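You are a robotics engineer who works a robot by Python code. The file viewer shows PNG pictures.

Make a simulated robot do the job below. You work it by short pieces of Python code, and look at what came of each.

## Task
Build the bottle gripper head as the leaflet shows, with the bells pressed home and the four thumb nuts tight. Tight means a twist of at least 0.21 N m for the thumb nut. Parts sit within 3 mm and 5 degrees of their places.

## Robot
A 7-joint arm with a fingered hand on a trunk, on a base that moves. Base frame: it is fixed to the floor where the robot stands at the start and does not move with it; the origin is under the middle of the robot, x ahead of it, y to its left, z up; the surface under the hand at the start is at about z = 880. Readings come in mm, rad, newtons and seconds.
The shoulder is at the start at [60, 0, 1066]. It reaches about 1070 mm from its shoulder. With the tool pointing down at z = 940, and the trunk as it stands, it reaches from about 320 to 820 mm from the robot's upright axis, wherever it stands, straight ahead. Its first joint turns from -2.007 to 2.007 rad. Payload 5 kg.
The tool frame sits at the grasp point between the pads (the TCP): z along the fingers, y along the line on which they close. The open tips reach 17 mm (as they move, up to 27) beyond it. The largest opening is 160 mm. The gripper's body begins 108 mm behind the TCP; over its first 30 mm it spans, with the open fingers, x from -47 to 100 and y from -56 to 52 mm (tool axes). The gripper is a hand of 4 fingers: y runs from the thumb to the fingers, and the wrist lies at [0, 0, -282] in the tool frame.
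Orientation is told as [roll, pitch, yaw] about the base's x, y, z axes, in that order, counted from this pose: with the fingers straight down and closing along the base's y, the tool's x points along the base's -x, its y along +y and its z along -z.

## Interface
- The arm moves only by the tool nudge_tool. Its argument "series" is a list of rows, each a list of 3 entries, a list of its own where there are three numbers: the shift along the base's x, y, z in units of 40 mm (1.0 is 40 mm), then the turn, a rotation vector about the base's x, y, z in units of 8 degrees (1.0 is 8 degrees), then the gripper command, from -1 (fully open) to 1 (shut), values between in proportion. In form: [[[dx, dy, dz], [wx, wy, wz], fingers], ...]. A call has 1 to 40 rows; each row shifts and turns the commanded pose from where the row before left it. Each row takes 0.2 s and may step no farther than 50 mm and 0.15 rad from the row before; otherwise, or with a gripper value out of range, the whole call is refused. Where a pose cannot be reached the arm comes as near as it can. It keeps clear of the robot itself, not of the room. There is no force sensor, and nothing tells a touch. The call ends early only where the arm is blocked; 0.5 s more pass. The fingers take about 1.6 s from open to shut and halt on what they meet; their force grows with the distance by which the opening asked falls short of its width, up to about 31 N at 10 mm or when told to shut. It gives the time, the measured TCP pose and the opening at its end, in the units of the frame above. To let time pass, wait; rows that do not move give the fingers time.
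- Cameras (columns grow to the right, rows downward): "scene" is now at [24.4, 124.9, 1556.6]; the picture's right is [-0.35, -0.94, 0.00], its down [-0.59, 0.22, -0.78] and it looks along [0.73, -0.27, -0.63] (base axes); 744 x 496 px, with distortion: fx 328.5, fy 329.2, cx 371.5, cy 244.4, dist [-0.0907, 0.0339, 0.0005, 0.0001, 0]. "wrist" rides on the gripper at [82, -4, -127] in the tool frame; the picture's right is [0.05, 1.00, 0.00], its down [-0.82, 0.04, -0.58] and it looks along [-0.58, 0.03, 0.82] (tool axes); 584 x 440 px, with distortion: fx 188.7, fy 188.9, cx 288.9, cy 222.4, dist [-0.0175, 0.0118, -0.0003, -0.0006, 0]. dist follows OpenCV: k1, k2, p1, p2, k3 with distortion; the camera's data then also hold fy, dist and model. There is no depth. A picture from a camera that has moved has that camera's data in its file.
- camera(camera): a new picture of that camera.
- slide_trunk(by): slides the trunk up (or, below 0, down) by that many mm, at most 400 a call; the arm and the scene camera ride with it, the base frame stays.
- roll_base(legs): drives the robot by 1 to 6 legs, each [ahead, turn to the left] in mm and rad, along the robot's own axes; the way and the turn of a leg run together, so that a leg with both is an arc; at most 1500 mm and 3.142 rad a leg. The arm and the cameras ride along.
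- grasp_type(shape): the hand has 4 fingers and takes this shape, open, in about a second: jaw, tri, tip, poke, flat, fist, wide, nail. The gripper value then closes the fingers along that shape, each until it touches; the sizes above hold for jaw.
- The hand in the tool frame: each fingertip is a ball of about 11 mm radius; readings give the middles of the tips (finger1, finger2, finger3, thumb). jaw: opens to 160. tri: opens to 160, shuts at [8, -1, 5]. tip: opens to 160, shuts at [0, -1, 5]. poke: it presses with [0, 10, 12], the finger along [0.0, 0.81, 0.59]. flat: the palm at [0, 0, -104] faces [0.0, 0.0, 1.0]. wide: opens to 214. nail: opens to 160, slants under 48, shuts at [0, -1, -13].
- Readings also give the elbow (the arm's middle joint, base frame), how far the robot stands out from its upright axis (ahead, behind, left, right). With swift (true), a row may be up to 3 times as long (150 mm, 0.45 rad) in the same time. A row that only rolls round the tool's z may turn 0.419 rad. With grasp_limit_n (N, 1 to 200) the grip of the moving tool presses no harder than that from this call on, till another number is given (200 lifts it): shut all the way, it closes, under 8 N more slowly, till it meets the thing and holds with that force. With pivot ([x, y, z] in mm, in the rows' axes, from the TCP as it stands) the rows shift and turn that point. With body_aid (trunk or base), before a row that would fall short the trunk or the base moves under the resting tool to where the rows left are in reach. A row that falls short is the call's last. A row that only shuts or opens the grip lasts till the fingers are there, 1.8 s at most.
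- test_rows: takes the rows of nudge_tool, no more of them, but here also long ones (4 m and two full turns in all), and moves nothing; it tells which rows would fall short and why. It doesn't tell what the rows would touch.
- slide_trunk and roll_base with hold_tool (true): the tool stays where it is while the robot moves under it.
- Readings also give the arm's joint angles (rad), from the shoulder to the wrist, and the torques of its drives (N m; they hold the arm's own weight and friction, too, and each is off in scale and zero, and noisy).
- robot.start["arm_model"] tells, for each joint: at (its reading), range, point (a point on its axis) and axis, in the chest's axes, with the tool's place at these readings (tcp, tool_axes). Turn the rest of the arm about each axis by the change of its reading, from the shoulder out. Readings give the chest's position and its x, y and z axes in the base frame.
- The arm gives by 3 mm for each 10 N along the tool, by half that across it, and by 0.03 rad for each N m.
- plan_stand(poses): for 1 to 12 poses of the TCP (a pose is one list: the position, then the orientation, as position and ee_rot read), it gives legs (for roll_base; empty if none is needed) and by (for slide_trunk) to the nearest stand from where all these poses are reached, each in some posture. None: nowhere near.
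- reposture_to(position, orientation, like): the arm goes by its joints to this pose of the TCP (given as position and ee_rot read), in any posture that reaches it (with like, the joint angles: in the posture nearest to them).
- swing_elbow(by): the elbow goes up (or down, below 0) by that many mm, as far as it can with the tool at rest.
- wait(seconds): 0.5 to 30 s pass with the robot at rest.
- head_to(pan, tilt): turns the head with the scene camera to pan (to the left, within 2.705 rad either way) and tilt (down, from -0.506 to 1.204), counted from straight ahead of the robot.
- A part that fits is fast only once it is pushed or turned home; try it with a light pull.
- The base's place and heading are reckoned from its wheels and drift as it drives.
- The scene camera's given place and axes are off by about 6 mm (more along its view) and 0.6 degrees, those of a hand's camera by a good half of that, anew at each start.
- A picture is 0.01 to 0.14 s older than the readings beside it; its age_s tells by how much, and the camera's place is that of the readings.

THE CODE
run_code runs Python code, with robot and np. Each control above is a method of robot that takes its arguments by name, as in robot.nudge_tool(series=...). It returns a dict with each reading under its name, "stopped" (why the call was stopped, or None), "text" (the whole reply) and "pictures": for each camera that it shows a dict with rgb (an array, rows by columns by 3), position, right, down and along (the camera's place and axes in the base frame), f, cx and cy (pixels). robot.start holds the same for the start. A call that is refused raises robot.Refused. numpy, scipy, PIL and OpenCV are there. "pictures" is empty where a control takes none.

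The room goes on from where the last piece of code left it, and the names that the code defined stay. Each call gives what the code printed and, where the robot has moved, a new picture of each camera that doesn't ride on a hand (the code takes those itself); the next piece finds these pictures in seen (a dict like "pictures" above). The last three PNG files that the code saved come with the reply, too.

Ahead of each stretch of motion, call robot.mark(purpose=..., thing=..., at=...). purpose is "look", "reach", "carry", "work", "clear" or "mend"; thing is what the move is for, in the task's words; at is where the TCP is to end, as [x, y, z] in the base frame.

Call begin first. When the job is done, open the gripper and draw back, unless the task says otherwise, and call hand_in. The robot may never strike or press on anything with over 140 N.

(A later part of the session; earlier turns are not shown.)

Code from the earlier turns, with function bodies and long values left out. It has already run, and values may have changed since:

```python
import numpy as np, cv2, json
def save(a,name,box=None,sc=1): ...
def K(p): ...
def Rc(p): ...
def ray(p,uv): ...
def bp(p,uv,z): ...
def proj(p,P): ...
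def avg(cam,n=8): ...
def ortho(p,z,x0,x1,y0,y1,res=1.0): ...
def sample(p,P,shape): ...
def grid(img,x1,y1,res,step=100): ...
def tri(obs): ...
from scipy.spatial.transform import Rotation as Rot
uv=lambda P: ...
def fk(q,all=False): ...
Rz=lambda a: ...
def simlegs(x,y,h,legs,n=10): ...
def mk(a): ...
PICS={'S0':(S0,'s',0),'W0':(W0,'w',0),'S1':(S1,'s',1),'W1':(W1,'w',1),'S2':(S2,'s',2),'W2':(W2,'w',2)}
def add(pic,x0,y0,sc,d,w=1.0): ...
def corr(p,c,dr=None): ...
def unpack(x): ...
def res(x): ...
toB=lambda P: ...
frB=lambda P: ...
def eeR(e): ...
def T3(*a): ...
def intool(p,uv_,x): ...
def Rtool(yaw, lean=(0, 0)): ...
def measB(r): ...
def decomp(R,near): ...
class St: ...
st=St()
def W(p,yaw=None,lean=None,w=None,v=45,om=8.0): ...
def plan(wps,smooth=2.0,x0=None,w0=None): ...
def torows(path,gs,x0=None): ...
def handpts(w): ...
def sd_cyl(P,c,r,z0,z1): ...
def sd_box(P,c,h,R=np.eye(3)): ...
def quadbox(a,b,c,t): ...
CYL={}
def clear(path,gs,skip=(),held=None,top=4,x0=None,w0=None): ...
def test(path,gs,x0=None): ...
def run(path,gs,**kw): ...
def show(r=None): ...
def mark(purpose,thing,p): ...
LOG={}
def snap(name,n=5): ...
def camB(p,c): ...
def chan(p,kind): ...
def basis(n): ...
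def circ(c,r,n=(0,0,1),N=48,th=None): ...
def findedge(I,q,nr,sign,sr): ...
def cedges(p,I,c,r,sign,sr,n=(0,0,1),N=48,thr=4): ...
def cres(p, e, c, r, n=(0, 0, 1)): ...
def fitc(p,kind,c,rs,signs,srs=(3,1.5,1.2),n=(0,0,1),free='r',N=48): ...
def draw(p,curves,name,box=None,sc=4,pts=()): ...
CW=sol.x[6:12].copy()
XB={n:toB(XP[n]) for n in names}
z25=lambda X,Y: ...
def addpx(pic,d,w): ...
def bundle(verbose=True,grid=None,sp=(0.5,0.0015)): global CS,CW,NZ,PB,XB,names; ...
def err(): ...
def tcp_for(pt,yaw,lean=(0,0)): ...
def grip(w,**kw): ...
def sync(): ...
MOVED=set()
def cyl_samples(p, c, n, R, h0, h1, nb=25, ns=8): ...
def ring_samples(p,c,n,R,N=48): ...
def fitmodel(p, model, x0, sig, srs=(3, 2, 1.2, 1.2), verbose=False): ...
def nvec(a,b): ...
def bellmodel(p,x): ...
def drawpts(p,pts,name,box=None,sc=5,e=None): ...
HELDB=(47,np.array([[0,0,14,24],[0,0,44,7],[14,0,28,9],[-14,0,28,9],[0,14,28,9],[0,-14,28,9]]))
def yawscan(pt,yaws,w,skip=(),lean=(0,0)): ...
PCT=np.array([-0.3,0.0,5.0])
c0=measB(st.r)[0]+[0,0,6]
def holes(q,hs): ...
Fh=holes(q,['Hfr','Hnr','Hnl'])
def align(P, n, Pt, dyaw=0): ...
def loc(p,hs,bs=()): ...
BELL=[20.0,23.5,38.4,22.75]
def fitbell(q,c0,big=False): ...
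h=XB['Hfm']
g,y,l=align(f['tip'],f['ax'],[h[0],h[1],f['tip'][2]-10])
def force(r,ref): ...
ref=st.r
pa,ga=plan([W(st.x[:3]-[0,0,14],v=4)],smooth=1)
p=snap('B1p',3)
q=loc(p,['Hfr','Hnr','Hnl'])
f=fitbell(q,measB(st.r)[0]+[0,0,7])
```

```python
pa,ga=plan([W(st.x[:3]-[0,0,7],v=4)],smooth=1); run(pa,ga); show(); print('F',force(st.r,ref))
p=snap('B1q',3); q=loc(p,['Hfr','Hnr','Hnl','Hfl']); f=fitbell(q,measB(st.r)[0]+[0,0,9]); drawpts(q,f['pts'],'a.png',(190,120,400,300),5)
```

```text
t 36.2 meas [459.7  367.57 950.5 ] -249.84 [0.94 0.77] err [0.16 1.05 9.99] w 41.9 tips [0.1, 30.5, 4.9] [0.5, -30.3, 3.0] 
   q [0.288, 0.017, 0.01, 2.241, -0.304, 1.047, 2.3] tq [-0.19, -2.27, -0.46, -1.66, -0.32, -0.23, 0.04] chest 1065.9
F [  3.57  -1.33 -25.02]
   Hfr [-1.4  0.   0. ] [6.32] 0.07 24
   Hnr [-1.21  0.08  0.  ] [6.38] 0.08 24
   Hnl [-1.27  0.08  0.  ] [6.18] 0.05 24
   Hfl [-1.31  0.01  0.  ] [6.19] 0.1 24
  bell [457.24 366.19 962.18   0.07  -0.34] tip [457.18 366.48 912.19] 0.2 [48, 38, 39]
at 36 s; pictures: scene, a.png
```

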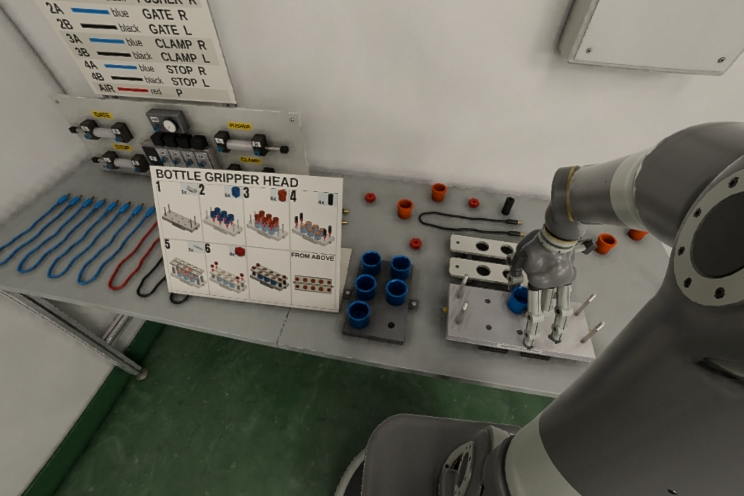

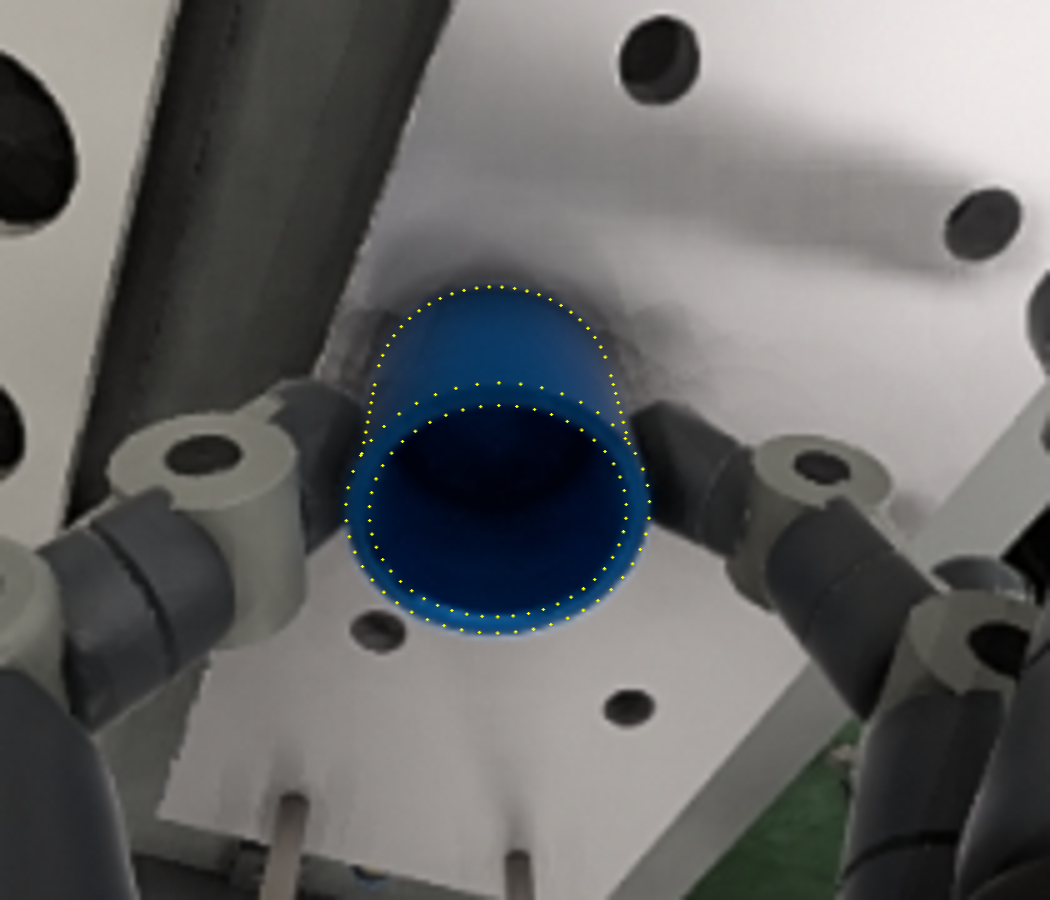

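```python
pa,ga=plan([W([st.x[0],st.x[1],957.5],v=8)],smooth=1); run(pa,ga); show(); print('F',force(st.r,ref))
p=snap('B1r',3); q=loc(p,['Hfr','Hnr','Hnl']); f=fitbell(q,measB(st.r)[0]+[0,0,8]); drawpts(q,f['pts'],'a.png',(190,120,400,300),5)
```

```text
t 37.5 meas [460.9  365.93 955.1 ] -249.84 [1.36 0.62] err [ 1.36 -0.59 -2.4 ] w 40.9 tips [-1.1, 31.5, 5.3] [-0.3, -30.8, 3.5] 
   q [0.29, 0.012, 0.009, 2.236, -0.309, 1.07, 2.286] tq [0.9, -14.79, -1.93, -10.28, -0.8, -0.08, -0.06] chest 1065.9
F [-1.23 -3.58  9.02]
   Hfr [ 0.37 -0.15  0.  ] [6.29] 0.08 24
   Hnr [ 0.94 -0.05  0.  ] [6.36] 0.08 24
   Hnl [ 1.24 -1.14  0.  ] [6.12] 0.1 24
  bell [456.78 365.75 961.54  -0.14  -1.02] tip [456.9  366.64 911.55] 0.2 [48, 38, 39]
at 37 s; pictures: scene, a.png
```

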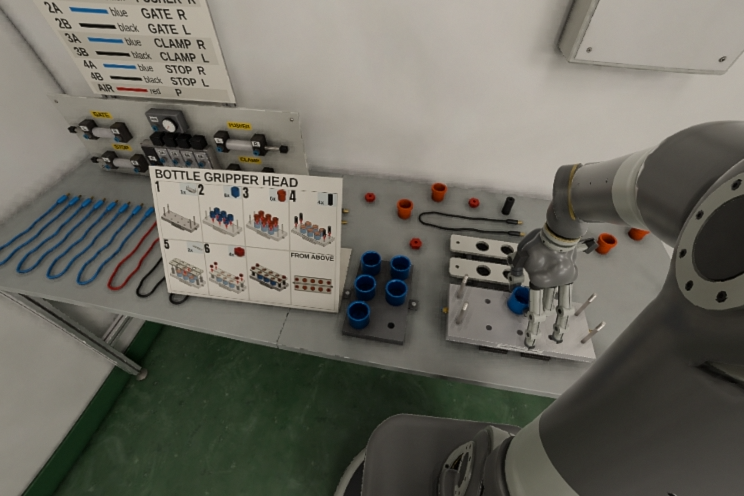

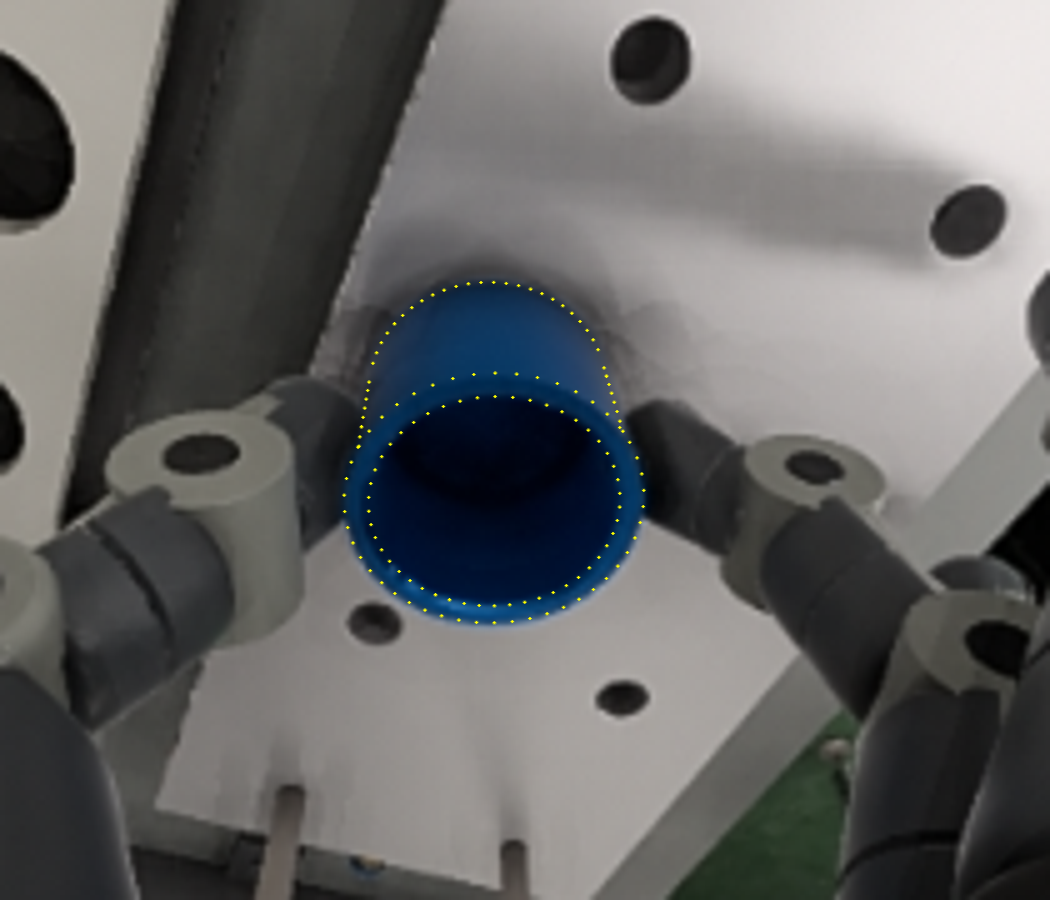

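```python
CYL['iHfm']=[XB['Hfm'][:2].copy(),23.5,922,961.5]
sync(); keep=dict(CYL)
for n in['bmr','bfr','bnl','bml','bfl']:
    for lean in([(0,0)] if n[2]=='r' else [(0,0),(0,-8),(0,-14)]):
        print(n,lean,yawscan(XB[n]-[0,0,12],range(-270,-200,10),66,skip=(n,),lean=lean))
    del CYL[n]
CYL.update(keep)
```

```text
bmr (0, 0) -270:-12bfr -260:-10bfr -250:-5bfr -240:2bfr -230:11bfr -220:7Tnl -210:1bml
bfr (0, 0) -270:12bnl -260:19tray -250:19tray -240:19tray -230:11plate -220:7Tfl -210:1bfl
bnl (0, 0) -270:-12bml -260:-10bml -250:-5bml -240:2bml -230:10bml -220:14leaflet -210:15leaflet
bnl (0, -8) -270:-13bml -260:-10bml -250:-5bml -240:2bml -230:10bml -220:15tray -210:14tray
bnl (0, -14) -270:-12bml -260:-11bml -250:-6bml -240:1bml -230:9bml -220:11tray -210:10tray
bml (0, 0) -270:-12bfl -260:-10bfl -250:-5bfl -240:2bfl -230:10bfl -220:5leaflet -210:-3leaflet
bml (0, -8) -270:-13bfl -260:-10bfl -250:-5bfl -240:2bfl -230:10bfl -220:12leaflet -210:3leaflet
bml (0, -14) -270:-12bfl -260:-11bfl -250:-6bfl -240:1bfl -230:9bfl -220:11tray -210:8leaflet
bfl (0, 0) -270:12leaflet -260:10leaflet -250:6leaflet -240:2leaflet -230:0leaflet -220:-1leaflet -210:-1leaflet
bfl (0, -8) -270:19tray -260:18tray -250:17tray -240:16tray -230:15tray -220:14tray -210:14tray
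bfl (0, -14) -270:19tray -260:17tray -250:16tray -240:14tray -230:12tray -220:11tray -210:10tray
at 37 s; pictures: none, as the robot has not moved
```

```python
def go(wps,skip=(),held=None,smooth=2.0,minc=3,verbose=True,**kw):
    pa,ga=plan(wps,smooth); c=clear(pa,ga,skip=skip,held=held,top=3)
    if verbose: print('rows',len(pa),c)
    if c[0][1][0]<minc: raise RuntimeError('too close')
    if len(pa)>6:
        t=test(pa,ga)
        if not t.startswith('every row'): print(t); raise RuntimeError('reach')
    return run(pa,ga,**kw)
def pick_bell(n,yaw,lean=(0,0),prev=None):
    x=st.x[:3].copy(); mark("clear","bell",x+[0,0,70]); grip(64)
    c=XB[n]; g=tcp_for(c-[0,0,12],yaw,lean); up=-Rtool(yaw,lean)[:,2]
    mark("reach","bell",g)
    go([W(x+[0,0,30],v=25),W([x[0],x[1]+10,1036],v=40),W([g[0],575,1036],yaw*0.8+st.x[3]*0.2,lean),W(g+up*65,yaw,lean,v=40),W(g+up*22,v=30),W(g,v=14)],skip=(n,prev))
    p=snap(n+'o',3); q=camB(p,CW); f=fitmodel(q,bellmodel,np.r_[c,0,0,BELL],[3,3,.7,.01,.01,.3,.2,.5,.3])
    pm,Rm=measB(st.r); d=f['x'][:3]-[0,0,12]-(pm+Rm@PCT); print('  off',d,f['x'][:3]-c)
    if np.hypot(*d[:2])>1.2: go([W(st.x[:3]+[d[0],d[1],0],v=5)],smooth=0,skip=(n,),verbose=False)
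    grip(0); show(); MOVED.add(n); del CYL[n]
def carry_bell(hn,yaw,hs):
    x=st.x[:3].copy(); lean=st.x[4:].copy(); dy=yaw-st.x[3]; lean=(Rz(np.radians(dy))@np.r_[lean,0])[:2]
    h=XB[hn]; g=tcp_for(h+[0,0,38.4-12+22],yaw,lean); mark("carry","bell",g-[0,0,22])
    go([W(x+[0,0,22],v=14),W(x+[0,-10,70],v=40),W([x[0]*.7+g[0]*.3,570,1075],v=45),W([g[0],max(g[1]+6,440),1075],yaw,lean),W([g[0],g[1],1030],v=40),W(g,v=25)],held=HELDB,skip=('tray','bench','plate'))
    p=snap(hn+'h',4); q=loc(p,hs); f=fitbell(q,measB(st.r)[0]+[0,0,7],True); drawpts(q,f['pts'],'a.png',(150,60,440,320),4); return f
pick_bell('bmr',-228,prev='iHfm')
f=carry_bell('Hfl',-260,['Hnl','Hnm','Hnr','Hfr'])
```

```text
rows 14 [('plate', (10.9, 13, [30.0, 123.0, -13.0])), ('bfr', (12.3, 13, [0.0, -47.0, -9.0])), ('Tnl', (12.6, 9, [30.0, 123.0, -13.0]))]
  off [-1.05 -0.07  1.54] [-0.67  0.33  0.38]
t 43.8 meas [451.31 631.42 928.5 ] -227.72 [ 0.16 -0.01] err [ 0.41  0.26 -1.17] w 39.6 tips [-0.2, 29.7, 6.1] [-0.3, -31.9, 3.9] 
   q [-0.049, 0.108, 0.382, 2.213, -0.312, 0.972, 2.665] tq [-0.25, -13.38, 0.15, -7.59, -0.19, 0.18, -0.04] chest 1066.1
rows 15 [('Tnl', (10.0, 3, [30.0, 123.0, -13.0])), ('bfr', (13.6, 0, [0.0, -39.0, -9.0])), ('iHfm', (16.2, 14, [0.0, 0.0, 14.0]))]
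   Hnl [0.65 0.58 0.  ] [6.23] 0.09 24
   Hnm [0.53 0.47 0.  ] [6.38] 0.03 24
   Hnr [0.37 0.38 0.  ] [6.41] 0.06 24
   Hfr [0.56 0.15 0.  ] [6.35] 0.06 24
  bell [457.65 429.85 984.11  -1.16  -0.2 ] tip [458.66 430.02 934.12] 0.19 [48, 41, 38]
at 47 s; pictures: scene, a.png
```

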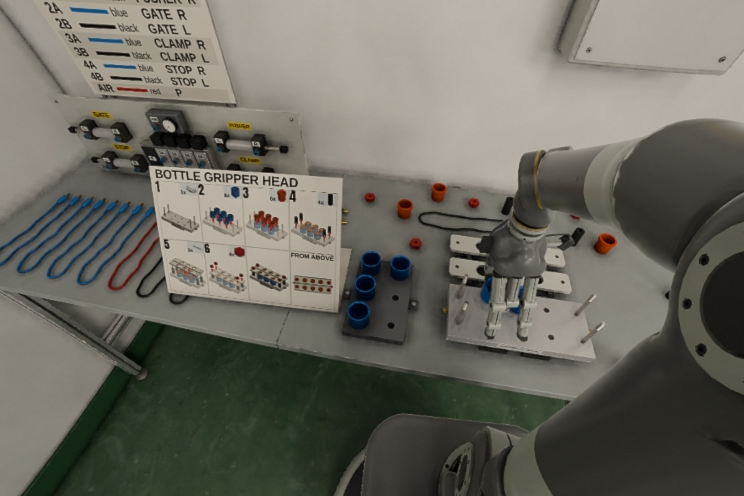

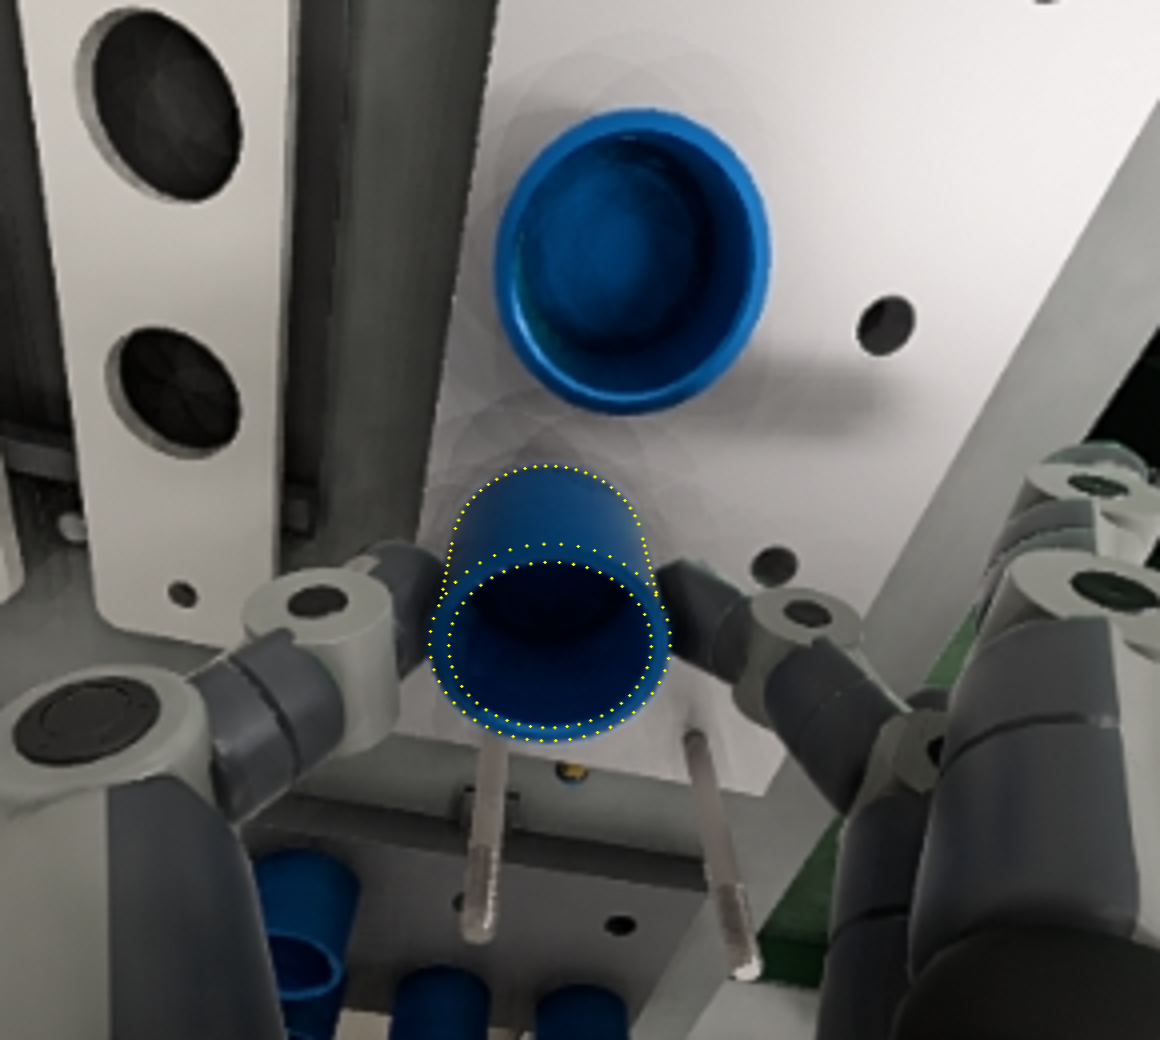

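```python
def seat_bell(hn,f,hs,locf=None):
    locf=locf or (lambda p: loc(p,hs))
    h=XB[hn]; g,y,l=align(f['tip'],f['ax'],[h[0],h[1],929]); z0=g[2]-(929+50-962)   # z0: command at which the bell just sits
    pa,ga=plan([W(g,y,l,v=6),W([g[0],g[1],z0+5],v=6)],smooth=1); run(pa,ga); show(); ref=st.r
    e=err()[2]
    p=snap(hn+'i',3); q=locf(p); f=fitbell(q,measB(st.r)[0]+[0,0,7])
    if e>2.2 or f['c'][2]>969.5 or np.hypot(*f['x'][3:5])>3: drawpts(q,f['pts'],'a.png',(150,60,440,320),4); raise RuntimeError('not in')
    mark("work","bell",[g[0],g[1],z0])
    pa,ga=plan([W([g[0],g[1],z0-13],v=5)],smooth=1); run(pa,ga); print('press err',err(),'F',force(st.r,ref))
    p=snap(hn+'q',3); q=locf(p); f=fitbell(q,measB(st.r)[0]+[0,0,10])
    pa,ga=plan([W([g[0],g[1],z0+2.5],v=8)],smooth=1); run(pa,ga); print('pull err',err(),'F',force(st.r,ref))
    p=snap(hn+'r',3); q=locf(p); f=fitbell(q,measB(st.r)[0]+[0,0,7]); drawpts(q,f['pts'],'a.png',(150,60,440,320),4)
    CYL['i'+hn]=[XB[hn][:2].copy(),23.5,922,961.5]
seat_bell('Hfl',f,['Hnl','Hnm','Hnr'])
```

```text
t 48.3 meas [460.85 430.83 960.4 ] -259.92 [0.8  0.08] err [1.37 0.59 1.14] w 39.6 tips [-0.2, 29.7, 6.1] [-0.3, -31.9, 3.9] 
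   q [0.23, -0.023, 0.113, 2.26, -0.291, 1.077, 2.615] tq [0.13, -10.73, -1.03, -6.46, -0.23, 0.46, -0.05] chest 1066.1
   Hnm [-0.02 -0.71  0.  ] [6.37] 0.03 24
   Hnr [-0.23 -0.84  0.  ] [6.42] 0.06 24
  bell [458.7  430.02 969.18  -0.38  -0.21] tip [459.02 430.2  919.18] 0.19 [48, 39, 40]
press err [ 0.78 -0.5  10.04] F [  5.16   0.49 -24.37]
   Hnm [0.15 0.88 0.  ] [6.39] 0.01 24
   Hnr [0.09 0.68 0.  ] [6.41] 0.06 24
  bell [458.78 430.27 962.98  -0.03  -0.95] tip [458.81 431.1  912.98] 0.19 [48, 39, 39]
pull err [-1.21 -0.16 -2.36] F [-0.66 -0.04  7.76]
   Hnm [0.16 0.36 0.  ] [6.36] 0.02 24
   Hnr [-0.05  0.48  0.  ] [6.38] 0.08 24
  bell [458.02 429.79 962.71  -0.94   0.04] tip [458.83 429.75 912.72] 0.17 [48, 40, 39]
at 51 s; pictures: scene, a.png
```

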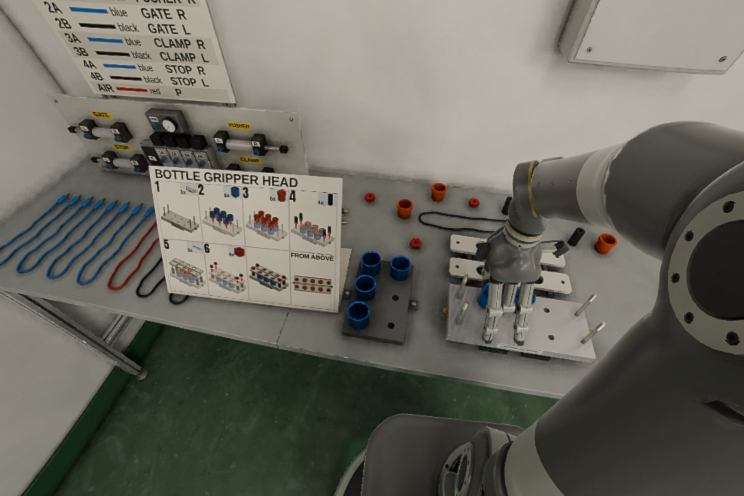

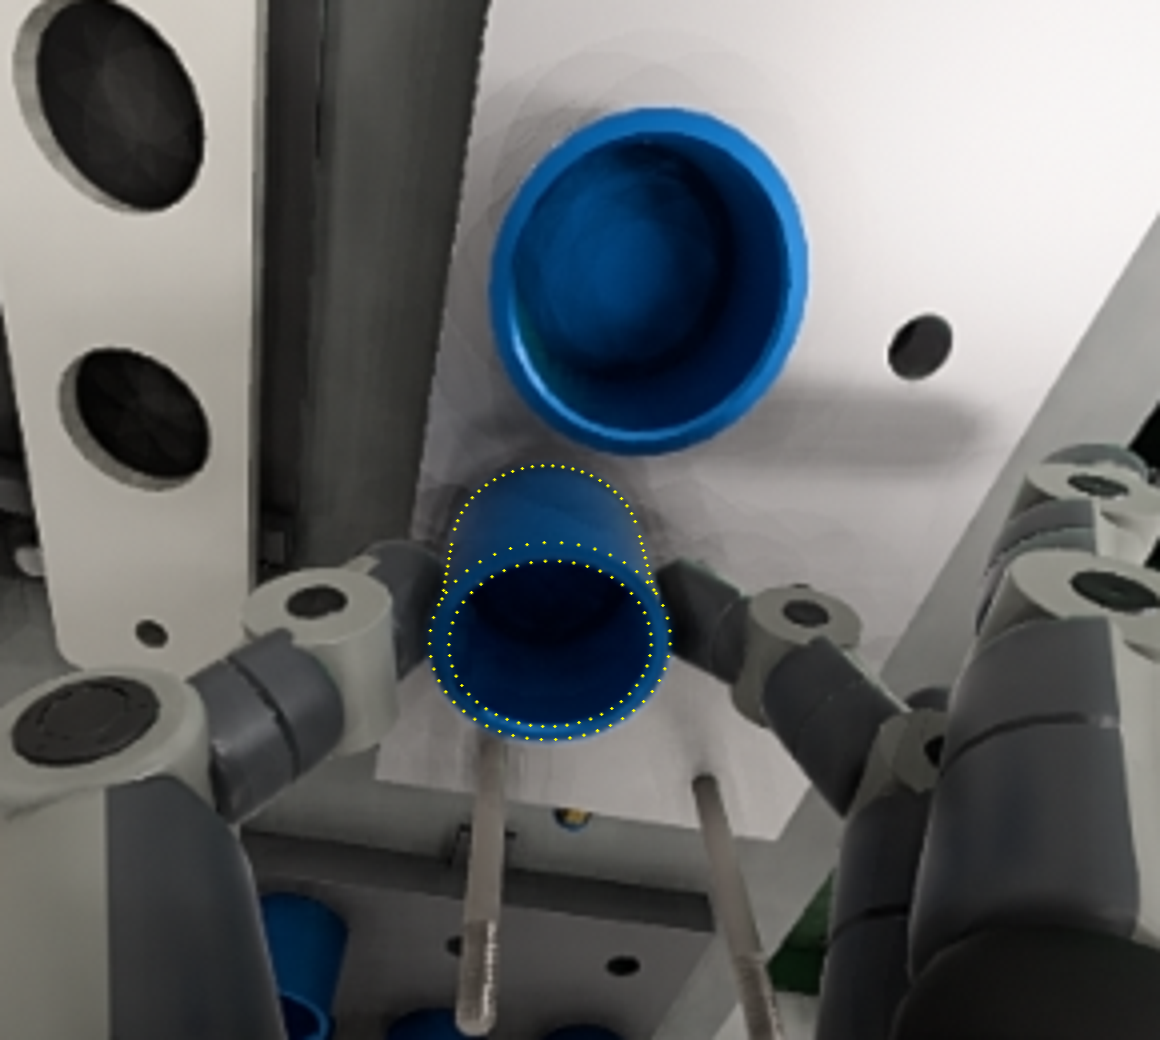

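```python
def feat_ring(c,R,ch,sg,N=32,w=1,own=None,n=(0,0,1)):
    P=circ(c,R,n,N); rad=(P-c)/R; return dict(P=P,T=np.cross(n,rad),O=rad,ch=ch,sg=sg,w=w,own=own)
def feat_side(q,c,R,z0,z1,ch,sg,N=10,w=1,own=None):
    o=q['position'][:2]-c[:2]; a=np.arctan2(o[1],o[0]); hw=np.arccos(min(R/np.linalg.norm(o),1)); P=[];O=[]
    for s in(-1,1):
        d=np.array([np.cos(a+s*hw),np.sin(a+s*hw),0])
        for z in np.linspace(z0,z1,N): P.append(np.r_[c[:2],z]+R*d); O.append(d)
    return dict(P=np.array(P),T=np.tile([0,0,1.],(2*N,1)),O=np.array(O),ch=ch,sg=sg,w=w,own=own)
def visible(q,P,own,extra=None):
    r=q['r']; pm,Rm=measB(r); H=handpts(max(r['grip_width'],0)+(5 if st.w==0 else 0))[:-3]; H=H[H[:,2]>-115]
    H=H.copy(); H[:,3]+=5
    if extra is not None: H=np.vstack([H,extra])
    C=H[:,:3]@Rm.T+pm; o=q['position']; d=P-o; L=np.linalg.norm(d,axis=1); d=d/L[:,None]
    t=np.clip((C-o)@d.T,0,L[None]); dist=np.linalg.norm(o+t[...,None]*d[None]-C[:,None],axis=2); ok=(dist>H[:,3:4]).all(0)
    uv_=proj(q,P); ok&=(uv_[:,1]<318)&(uv_[:,1]>4)&(uv_[:,0]>4)&(uv_[:,0]<579)&(d@q['along']>0.3)
    S=(o+d[:,None]*(L[:,None]*np.linspace(0.3,0.995,60))[...,None]).reshape(-1,3)
    for k,v in CYL.items():
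        if k==own or (isinstance(own,tuple) and k in own): continue
        ok&=(sd_cyl(S,*v).reshape(len(P),-1)>1.5).all(1)
    return ok
def cammove(q,x,ctr):
    a=dict(q); R=Rot.from_rotvec(x[3:6]).as_matrix(); a['position']=ctr+R@(q['position']-ctr)+x[:3]
    for k in('right','down','along'): a[k]=R@q[k]
    return a
def fsamp(q,F):
    a=proj(q,F['P']); t=proj(q,F['P']+0.1*F['T'])-a; nr=np.c_[t[:,1],-t[:,0]]; nr/=np.linalg.norm(nr,axis=1)[:,None]
    return a,nr*np.sign(((proj(q,F['P']+0.1*F['O'])-a)*nr).sum(1))[:,None]
def platefeats(q):
    Fs=[]
    for n in['Hnl','Hnm','Hnr','Hfl','Hfm','Hfr']:
        if 'i'+n not in CYL: Fs.append(feat_ring(XB[n],6.3,'gray',1,24,1))
        elif 'l'+n not in CYL: c=np.r_[XB[n][:2],ZB]; Fs+=[feat_ring(c,23.45,'blue',-1,32,.4,'i'+n),feat_ring(c,19.8,'blue',1,32,.3,'i'+n)]
    for n in['Tnl','Tnr','Tfl','Tfr']: Fs.append(feat_side(q,XB[n],4.0,*((930,972) if 's'+n not in CYL else (978,996)),'gray',0,8,.6,n))
    return Fs
def locall(p,extra=None,feats=None,sig=(.8,.8,.5,.002,.002,.002),vb=True):
    q=camB(p,CW); Fs=[]
    for F in (feats or platefeats)(q):
        ok=visible(q,F['P'],F['own'],extra)
        if ok.sum()>=5: Fs.append({**F,'P':F['P'][ok],'T':F['T'][ok],'O':F['O'][ok]})
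    ctr=measB(p['r'])[0]
    def model(pp,x):
        a=cammove(q,x,ctr); return [fsamp(a,F)+(F['ch'],F['sg'],F['w']) for F in Fs]
    f=fitmodel(q,model,np.zeros(6),sig,srs=(2.5,1.5,1.2)); a=cammove(q,f['x'],ctr); a['pts']=f['pts']
    if vb: print('  loc',f['x'][:3],f['x'][3:]*1000,'sd',f['sd'][:3],round(f['rms'],2),f['n'])
    return a
ZB=962.2
XBELL=np.array([[0,0,0,28],[0,0,15,28],[0,0,25,28.]])
locb=lambda p: locall(p,XBELL)
tmp=CYL.pop('iHfl')
for k in['Hflh','Hfli','Hflq','Hflr']:
    q=locb(LOG[k]); f=fitbell(q,measB(LOG[k]['r'])[0]+[0,0,7])
CYL['iHfl']=tmp
drawpts(q,np.vstack([q['pts'],f['pts']]),'a.png',None,2.5)
```

```text
loc [-1.17  0.9  -1.33] [-14.86  -0.4    6.62] sd [0.1  0.13 0.25] 0.13 [17, 24, 24, 32, 32, 21, 6, 8]
  bell [457.03 431.25 982.85  -1.15   0.65] tip [458.03 430.68 932.86] 0.19 [48, 41, 38]
  loc [-0.41  1.7  -1.09] [-12.37  -0.33   5.43] sd [0.09 0.1  0.27] 0.14 [10, 24, 24, 32, 31, 16, 7, 9]
  bell [458.18 430.99 968.17  -0.38   0.44] tip [458.51 430.6  918.17] 0.19 [48, 39, 40]
  loc [-0.61  0.06 -2.05] [-19.02  -0.04   3.52] sd [0.07 0.07 0.27] 0.14 [6, 24, 24, 32, 32, 12, 13, 13]
  bell [458.29 431.33 960.89   0.     0.11] tip [458.29 431.24 910.89] 0.19 [48, 39, 39]
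  loc [-0.24  0.49 -0.64] [-13.11  -0.13   5.37] sd [0.08 0.1  0.33] 0.16 [9, 24, 24, 32, 32, 13, 11, 9]
  bell [457.84 430.8  962.09  -0.92   0.72] tip [458.64 430.16 912.1 ] 0.18 [48, 40, 39]
at 51 s; pictures: a.png
```

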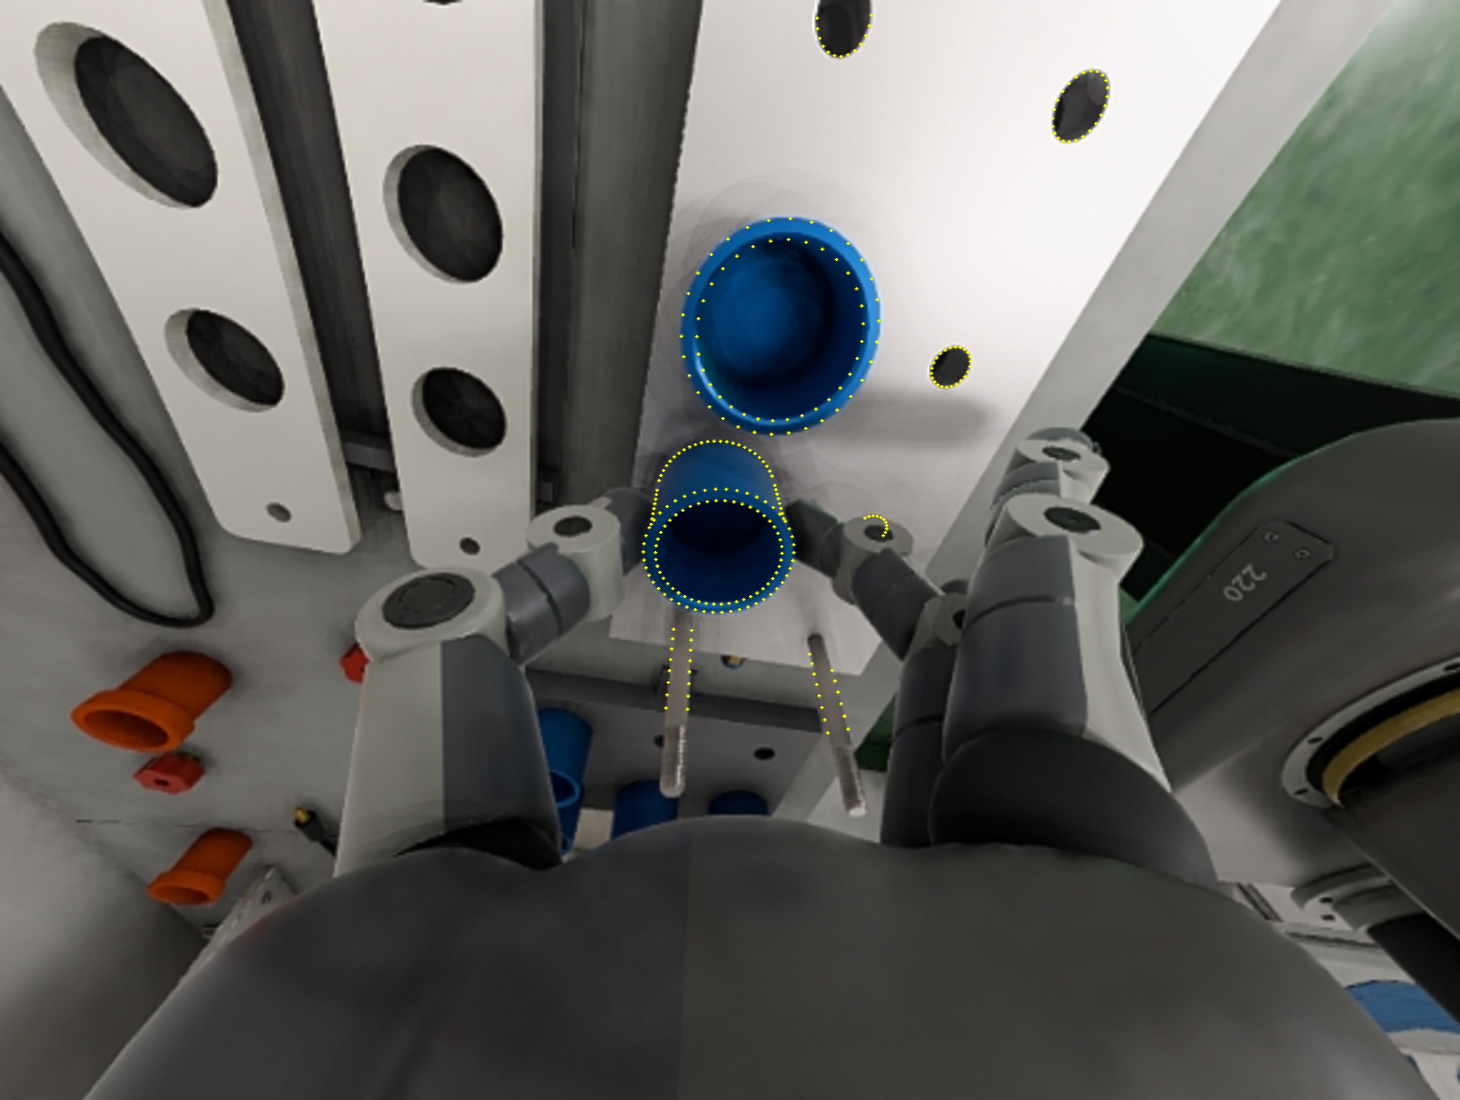

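```python
def fitmodel(p,model,x0,sig,srs=(3,2,1.2,1.2),xs=None):
    x0=np.array(x0,float); x=x0.copy() if xs is None else np.array(xs,float); sig=np.array(sig,float); CH={}
    for sr in srs:
        E=[]
        for q,nr,ch,sg,w in model(p,x):
            if ch not in CH: CH[ch]=chan(p,ch)
            if len(q)==0: E.append((q,np.zeros(0,bool))); continue
            e,mag,ok=findedge(CH[ch],q,nr,sg,sr); ok&=mag>max(2.5,0.2*np.percentile(mag,75)); E.append((e,ok))
        def raw(y):
            L=[(((e-q)*nr).sum(1)[ok],np.full(ok.sum(),w)) if len(e)==len(q) else (np.zeros(ok.sum()),np.zeros(ok.sum())) for (q,nr,_,_,w),(e,ok) in zip(model(p,y),E)]
            return np.concatenate([a for a,b in L]),np.concatenate([b for a,b in L])
        for it in range(3):
            d,w=raw(x); sc=max(0.3,sr/3) if sr>1.5 else 0.3; rw=w/np.sqrt(1+(d/sc)**2)/0.35
            J=np.array([(raw(x+np.eye(len(x))[i]*min(sig[i],1)*1e-2)[0]-d)/(min(sig[i],1)*1e-2) for i in range(len(x))]).T
            A=np.vstack([J*rw[:,None]*sig,np.eye(len(x))]); b=-np.r_[d*rw,(x-x0)/sig]; x=x+np.linalg.lstsq(A,b,rcond=None)[0]*sig
    d,w=raw(x)
    return dict(x=x,sd=np.sqrt(np.diag(np.linalg.inv(A.T@A)))*sig,rms=float(np.median(np.abs(d))),n=[int(ok.sum()) for e,ok in E],pts=np.vstack([m[0] for m in model(p,x)]),E=np.vstack([e[ok] for e,ok in E]))
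for n,px,x in [('thumbJ1',(428,602),14),('thumbJ2',(571,526),12),('f2J2',(878,533),12),('f2J1',(970,622),13),('f1J1',(1077,520),43),('f1J2',(1062,453),42)]:
    Pt,Rt=measB(LOG['Hflr']['r']); print(n,intool(camB(LOG['Hflr'],CW),z25(*px),x),end=' ')
print()
for n,px,x in [('thumbJ1',(388,610),14),('thumbJ2',(527,525),12),('f2J2',(924,540),12),('f2J1',(1015,634),13),('f1J1',(1197,558),43),('f1J2',(1198,485),42)]:
    Pt,Rt=measB(LOG['A2']['r']); print(n,intool(camB(LOG['A2'],CW),z25(*px),x),end=' ')
print(); print(LOG['Hflr']['r']['fingertips'],LOG['A2']['r']['fingertips'])
```

```text
thumbJ1 [ 14. -64. -50.] thumbJ2 [ 12. -43. -13.] f2J2 [ 12.  47. -11.] f2J1 [ 13.  58. -49.] f1J1 [ 43.  66. -53.] f1J2 [ 42.  86. -17.] 
thumbJ1 [ 14. -68. -54.] thumbJ2 [ 12. -53. -15.] f2J2 [ 12.  60. -15.] f2J1 [ 13.  67. -54.] f1J1 [ 43.  78. -66.] f1J2 [ 42. 104. -36.] 
[[30.0, 101.5, 2.0], [-0.2, 29.7, 6.1], [-30.0, 95.0, 4.4], [0.2, -32.2, 4.4]] [[30.4, 124.3, -14.9], [-1.0, 45.2, 5.6], [-29.8, 124.7, -15.1], [0.2, -47.8, 4.4]]
at 51 s; pictures: none, as the robot has not moved
```

```python
for k,p in LOG.items(): print(k,p['r']['grip_width'],p['r']['fingertips'])
```

```text
A1 69.7 [[30.4, 124.3, -14.9], [-1.0, 45.2, 5.6], [-29.8, 124.7, -15.1], [0.2, -47.8, 4.4]]
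A2 69.8 [[30.4, 124.3, -14.9], [-1.0, 45.2, 5.6], [-29.8, 124.7, -15.1], [0.2, -47.8, 4.4]]
B1o 69.8 [[30.4, 124.3, -14.9], [-1.0, 45.2, 5.6], [-29.8, 124.7, -15.1], [0.2, -47.8, 4.4]]
B1c 39.6 [[30.0, 113.4, -5.6], [0.2, 28.1, 5.8], [-30.8, 113.4, -5.8], [0.2, -33.1, 4.7]]
B1h 39.5 [[29.7, 94.9, 5.1], [0.2, 28.1, 5.8], [-30.5, 96.1, 5.8], [0.5, -32.1, 4.6]]
B1i 39.8 [[29.7, 94.9, 5.1], [0.2, 28.1, 5.8], [-30.0, 93.8, 4.4], [0.5, -32.1, 4.6]]
B1p 40.6 [[29.7, 94.9, 5.1], [0.1, 30.1, 6.0], [-30.0, 93.8, 4.4], [0.6, -30.8, 2.6]]
B1q 41.9 [[29.7, 94.9, 5.1], [0.1, 30.5, 4.9], [-30.0, 93.8, 4.4], [0.5, -30.3, 3.0]]
B1r 40.9 [[29.7, 94.9, 5.1], [-1.1, 31.5, 5.3], [-30.0, 93.8, 4.4], [-0.3, -30.8, 3.5]]
bmro 63.8 [[30.0, 123.2, -13.3], [0.1, 41.7, 7.3], [-30.0, 124.7, -13.9], [1.1, -44.0, 3.6]]
Hflh 39.6 [[30.0, 101.5, 2.0], [-0.2, 29.7, 6.1], [-30.0, 95.0, 4.4], [-0.3, -31.9, 3.9]]
Hfli 39.6 [[30.0, 101.5, 2.0], [-0.2, 29.7, 6.1], [-30.0, 95.0, 4.4], [-0.3, -31.9, 3.9]]
Hflq 40.6 [[30.0, 101.5, 2.0], [-0.2, 29.7, 6.1], [-30.0, 95.0, 4.4], [0.3, -31.0, 3.4]]
Hflr 39.5 [[30.0, 101.5, 2.0], [-0.2, 29.7, 6.1], [-30.0, 95.0, 4.4], [0.2, -32.2, 4.4]]
at 51 s; pictures: none, as the robot has not moved
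```

```python
_HC={}
def handpts(w,both=True):
    key=(round(w),both)
    if key in _HC: return _HC[key]
    h=w/2; C=[]; ip=lambda v: float(np.interp(h,[0,23.5,35,80],v))
    def seg(a,b,r0,r1,n=5):
        for t in np.linspace(0,1,n): C.append(list(np.array(a)*(1-t)+np.array(b)*t)+[r0*(1-t)+r1*t])
    for x in (30,-30):
        seg((x,36,-110),(x,77,-62),14,14,6); seg((x,77,-62),(x,103,-33),14,13); seg((x,103,-33),(x,124,-14),13,11,4)
        if both:
            seg((x,64,-53),(x,84,-18),14,13,4); seg((x,84,-18),(x,94,5),13,11,4); seg((x,95,-24),(x,111,-4),13,11,3)
    j1=(0,ip([52,59,65,66]),-52); j2=(0,ip([29,48,59,82]),-13)
    seg((0,36,-110),j1,14,14); seg(j1,j2,14,13); seg(j2,(0,h+10.5,6),13,11,4)
    j1=(0,-ip([58,64,68,70]),-51); j2=(0,-ip([24,43,53,88]),-14)
    seg((0,-40,-110),j1,16,16); seg(j1,j2,16,13); seg(j2,(0,-h-12.5,4),13,11,4)
    for x in (-25,25):
        for y in (-30,28): seg((x,y,-128),(x,y,-170),26,26,3)
    seg((0,0,-180),(0,0,-290),50,55,5); seg((82,-4,-127),(70,-4,-160),24,24,3)
    _HC[key]=np.array(C); return _HC[key]
tmp=CYL.pop('iHfl')
for k in['Hflh','Hfli','Hflq','Hflr']:
    q=locb(LOG[k]); f=fitbell(q,measB(LOG[k]['r'])[0]+[0,0,7])
CYL['iHfl']=tmp
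pick_bell('bfr',-245,prev='iHfl')
def carry_bell(hn,yaw):
    x=st.x[:3].copy(); lean=st.x[4:].copy(); dy=yaw-st.x[3]; lean=(Rz(np.radians(dy))@np.r_[lean,0])[:2]
    h=XB[hn]; g=tcp_for(h+[0,0,38.4-12+22],yaw,lean); mark("carry","bell",g-[0,0,22])
    go([W(x+[0,0,22],v=14),W(x+[0,-5,100],v=40),W([x[0]*.7+g[0]*.3,570,1075],v=45),W([g[0],max(g[1]+6,440),1075],yaw,lean),W([g[0],g[1],1035],v=40),W(g,v=25)],held=HELDB,skip=('tray','bench','plate'))
    p=snap(hn+'h',4); q=locb(p); f=fitbell(q,measB(st.r)[0]+[0,0,7],True); drawpts(q,np.vstack([q['pts'],f['pts']]),'a.png',None,2.5); return f
f=carry_bell('Hfr',-270)
```

```text
loc [-0.88 -0.3  -0.41] [ 0.19 -0.43  2.1 ] sd [0.11 0.12 0.21] 0.15 [12, 24, 24, 30, 18, 21, 11, 8]
  bell [457.3  430.02 983.6   -1.15   0.06] tip [458.3  429.96 933.61] 0.18 [48, 41, 39]
  loc [-0.22  0.81 -0.14] [ 1.11 -0.86  1.71] sd [0.09 0.1  0.22] 0.2 [6, 24, 24, 32, 16, 16, 10, 10]
  bell [458.3  430.17 968.82  -0.46   0.04] tip [458.71 430.13 918.82] 0.19 [48, 39, 40]
  loc [-0.46 -0.82 -0.44] [ 0.28 -1.3   0.12] sd [0.09 0.09 0.24] 0.2 [24, 24, 32, 16, 12, 12, 11]
  bell [458.41 430.25 962.52  -0.32  -0.01] tip [458.69 430.26 912.52] 0.2 [48, 40, 39]
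  loc [-0.12 -0.28  0.21] [-0.12 -0.32  1.83] sd [0.09 0.09 0.24] 0.2 [24, 24, 32, 20, 13, 11, 10]
  bell [457.91 430.18 962.54  -1.     0.14] tip [458.78 430.06 912.54] 0.18 [48, 40, 39]
rows 13 [('Tfl', (17.0, 5, [0.0, 42.0, 6.0])), ('Tnl', (19.0, 4, [-30.0, 94.0, 5.0])), ('tray', (19.3, 12, [0.0, 42.0, 6.0]))]
  off [-0.2 -0.6 -2. ] [ 0.54 -0.39 -0.15]
t 56.8 meas [521.65 630.01 930.9 ] -244.97 [-0.1   0.08] err [0.86 0.5  1.56] w 41.8 tips [0.7, 30.1, 6.2] [-0.2, -33.2, 3.6] 
   q [-0.052, 0.248, 0.325, 2.03, -0.377, 1.026, 2.916] tq [-0.3, -16.55, 1.07, -7.69, -0.11, 0.14, -0.03] chest 1066.8
rows 17 [('iHfm', (16.7, 16, [0.0, 0.0, 14.0])), ('Tnr', (17.5, 16, [30.0, 77.0, -30.0])), ('bfl', (22.3, 0, [0.0, 0.0, 14.0]))]
  loc [ 0.24 -1.72 -0.69] [-1.43 -0.98  2.16] sd [0.11 0.12 0.25] 0.21 [24, 24, 27, 31, 23, 25, 10, 16, 8, 13]
  bell [454.51 303.6  983.3   -0.64   0.18] tip [455.07 303.44 933.3 ] 0.19 [48, 40, 40]
at 61 s; pictures: scene, a.png
```

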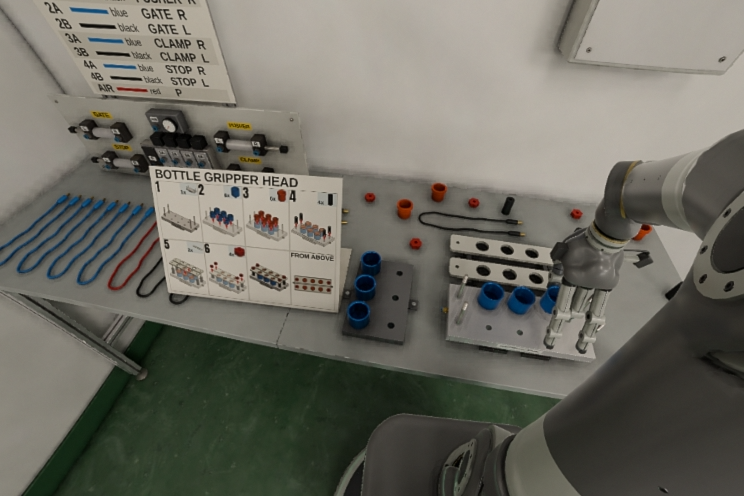

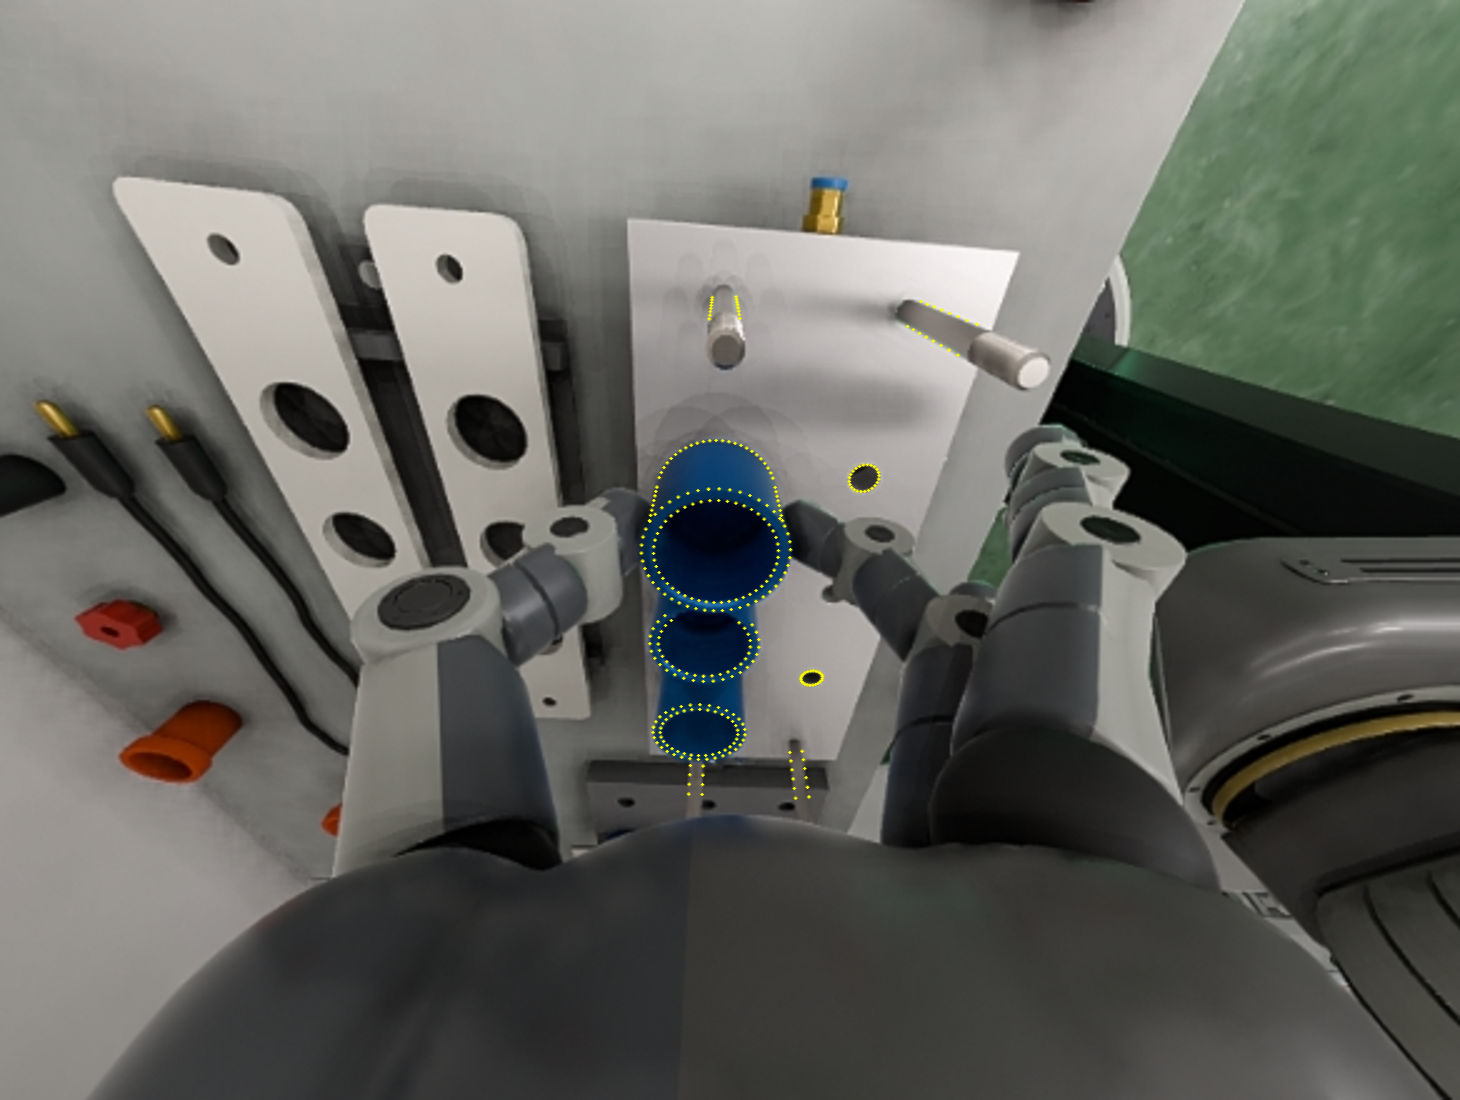

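```python
seat_bell('Hfr',f,None,locb)
assert err()[2]<-1.2
pick_bell('bnl',-225,prev='iHfr')
f=carry_bell('Hnr',-220)
```

```text
t 61.8 meas [457.4  299.81 960.7 ] -269.89 [ 0.57 -0.06] err [-0.28 -0.96  0.66] w 41.9 tips [0.1, 29.2, 5.6] [-0.2, -33.2, 3.6] 
   q [0.344, 0.04, -0.117, 2.185, -0.288, 1.084, 2.438] tq [0.4, -12.35, -1.54, -7.54, -0.4, -0.08, -0.08] chest 1066.8
  loc [ 0.51 -0.97 -0.33] [-0.88 -0.18 -0.18] sd [0.12 0.11 0.24] 0.29 [24, 5, 16, 27, 31, 27, 32, 6, 16, 14]
  bell [456.27 300.04 967.84   0.16  -2.6 ] tip [456.13 302.31 917.89] 0.2 [48, 39, 40]
press err [-0.13  2.16  8.96] F [  1.54  -6.68 -21.82]
  loc [ 0.15 -0.25  0.2 ] [-0.31  0.23 -0.08] sd [0.11 0.12 0.23] 0.21 [24, 6, 14, 16, 24, 26, 32, 16, 11]
  bell [456.22 302.3  961.87   0.15  -0.37] tip [456.08 302.62 911.87] 0.19 [48, 39, 39]
pull err [-1.1   0.06 -3.14] F [-1.05 -0.62  8.67]
  loc [-0.35 -1.44 -0.09] [-1.19  0.21  0.26] sd [0.11 0.12 0.23] 0.29 [24, 10, 13, 21, 30, 23, 32, 16, 12]
  bell [456.19 301.47 962.    -0.06  -1.26] tip [456.24 302.57 912.02] 0.2 [48, 39, 39]
rows 17 [('leaflet', (13.2, 16, [0.0, -63.0, -42.0])), ('Tnr', (13.7, 0, [30.0, 71.0, -41.0])), ('bml', (13.7, 16, [0.0, -48.0, -8.0]))]
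  off [0.34 0.54 1.14] [-1.26 -0.33  0.7 ]
t 71.0 meas [381.43 700.66 930.1 ] -225.03 [ 0.16 -0.  ] err [-1.12 -1.69  0.66] w 39.9 tips [0.4, 30.1, 6.3] [-0.2, -33.0, 3.9] 
   q [-0.14, 0.063, 0.541, 2.269, -0.297, 0.958, 2.864] tq [-0.22, -11.7, 0.03, -7.08, -0.05, 0.26, -0.06] chest 1065.1
rows 18 [('Tnr', (10.0, 17, [30.0, 71.0, -41.0])), ('bml', (14.3, 0, [0.0, -41.0, -8.0])), ('iHfr', (16.2, 17, [0.0, 0.0, 14.0]))]
would fall short: row 9, 10, 11, 12, 13, 14, 15 (row 9: joint 2 at its end (1 is at the shoulder); short by 33.0 mm and 0.017 rad; another posture of the arm reaches the last pose; with body_aid the robot looks for a place from which the rows are in reach)
fingertips at the last pose, as now bent (base frame): [[376.0, -119.0, 982.0], [458.0, -85.0, 970.0], [373.0, -59.0, 982.0], [520.0, -83.0, 972.0]]
Traceback (most recent call last):
  File "code34", line 5, in <module>
    f=carry_bell('Hnr',-220)
  File "code33", line 29, in carry_bell
    go([W(x+[0,0,22],v=14),W(x+[0,-5,100],v=40),W([x[0]*.7+g[0]*.3,570,1075],v=45),W([g[0],max(g[1]+6,440),1075],yaw,lean),W([g[0],g[1],1035],v=40),W(g,v=25)],held=HELDB,skip=('tray','bench','plate'))
    ~~^^^^^^^^^^^^^^^^^^^^^^^^^^^^^^^^^^^^^^^^^^^^^^^^^^^^^^^^^^^^^^^^^^^^^^^^^^^^^^^^^^^^^^^^^^^^^^^^^^^^^^^^^^^^^^^^^^^^^^^^^^^^^^^^^^^^^^^^^^^^^^^^^^^^^^^^^^^^^^^^^^^^^^^^^^^^^^^^^^^^^^^^^^^^^^^^^^
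  File "code28", line 8, in go
    if not t.startswith('every row'): print(t); raise RuntimeError('reach')
                                                ^^^^^^^^^^^^^^^^^^^^^^^^^^^
RuntimeError: reach
at 71 s; pictures: scene, a.png
```

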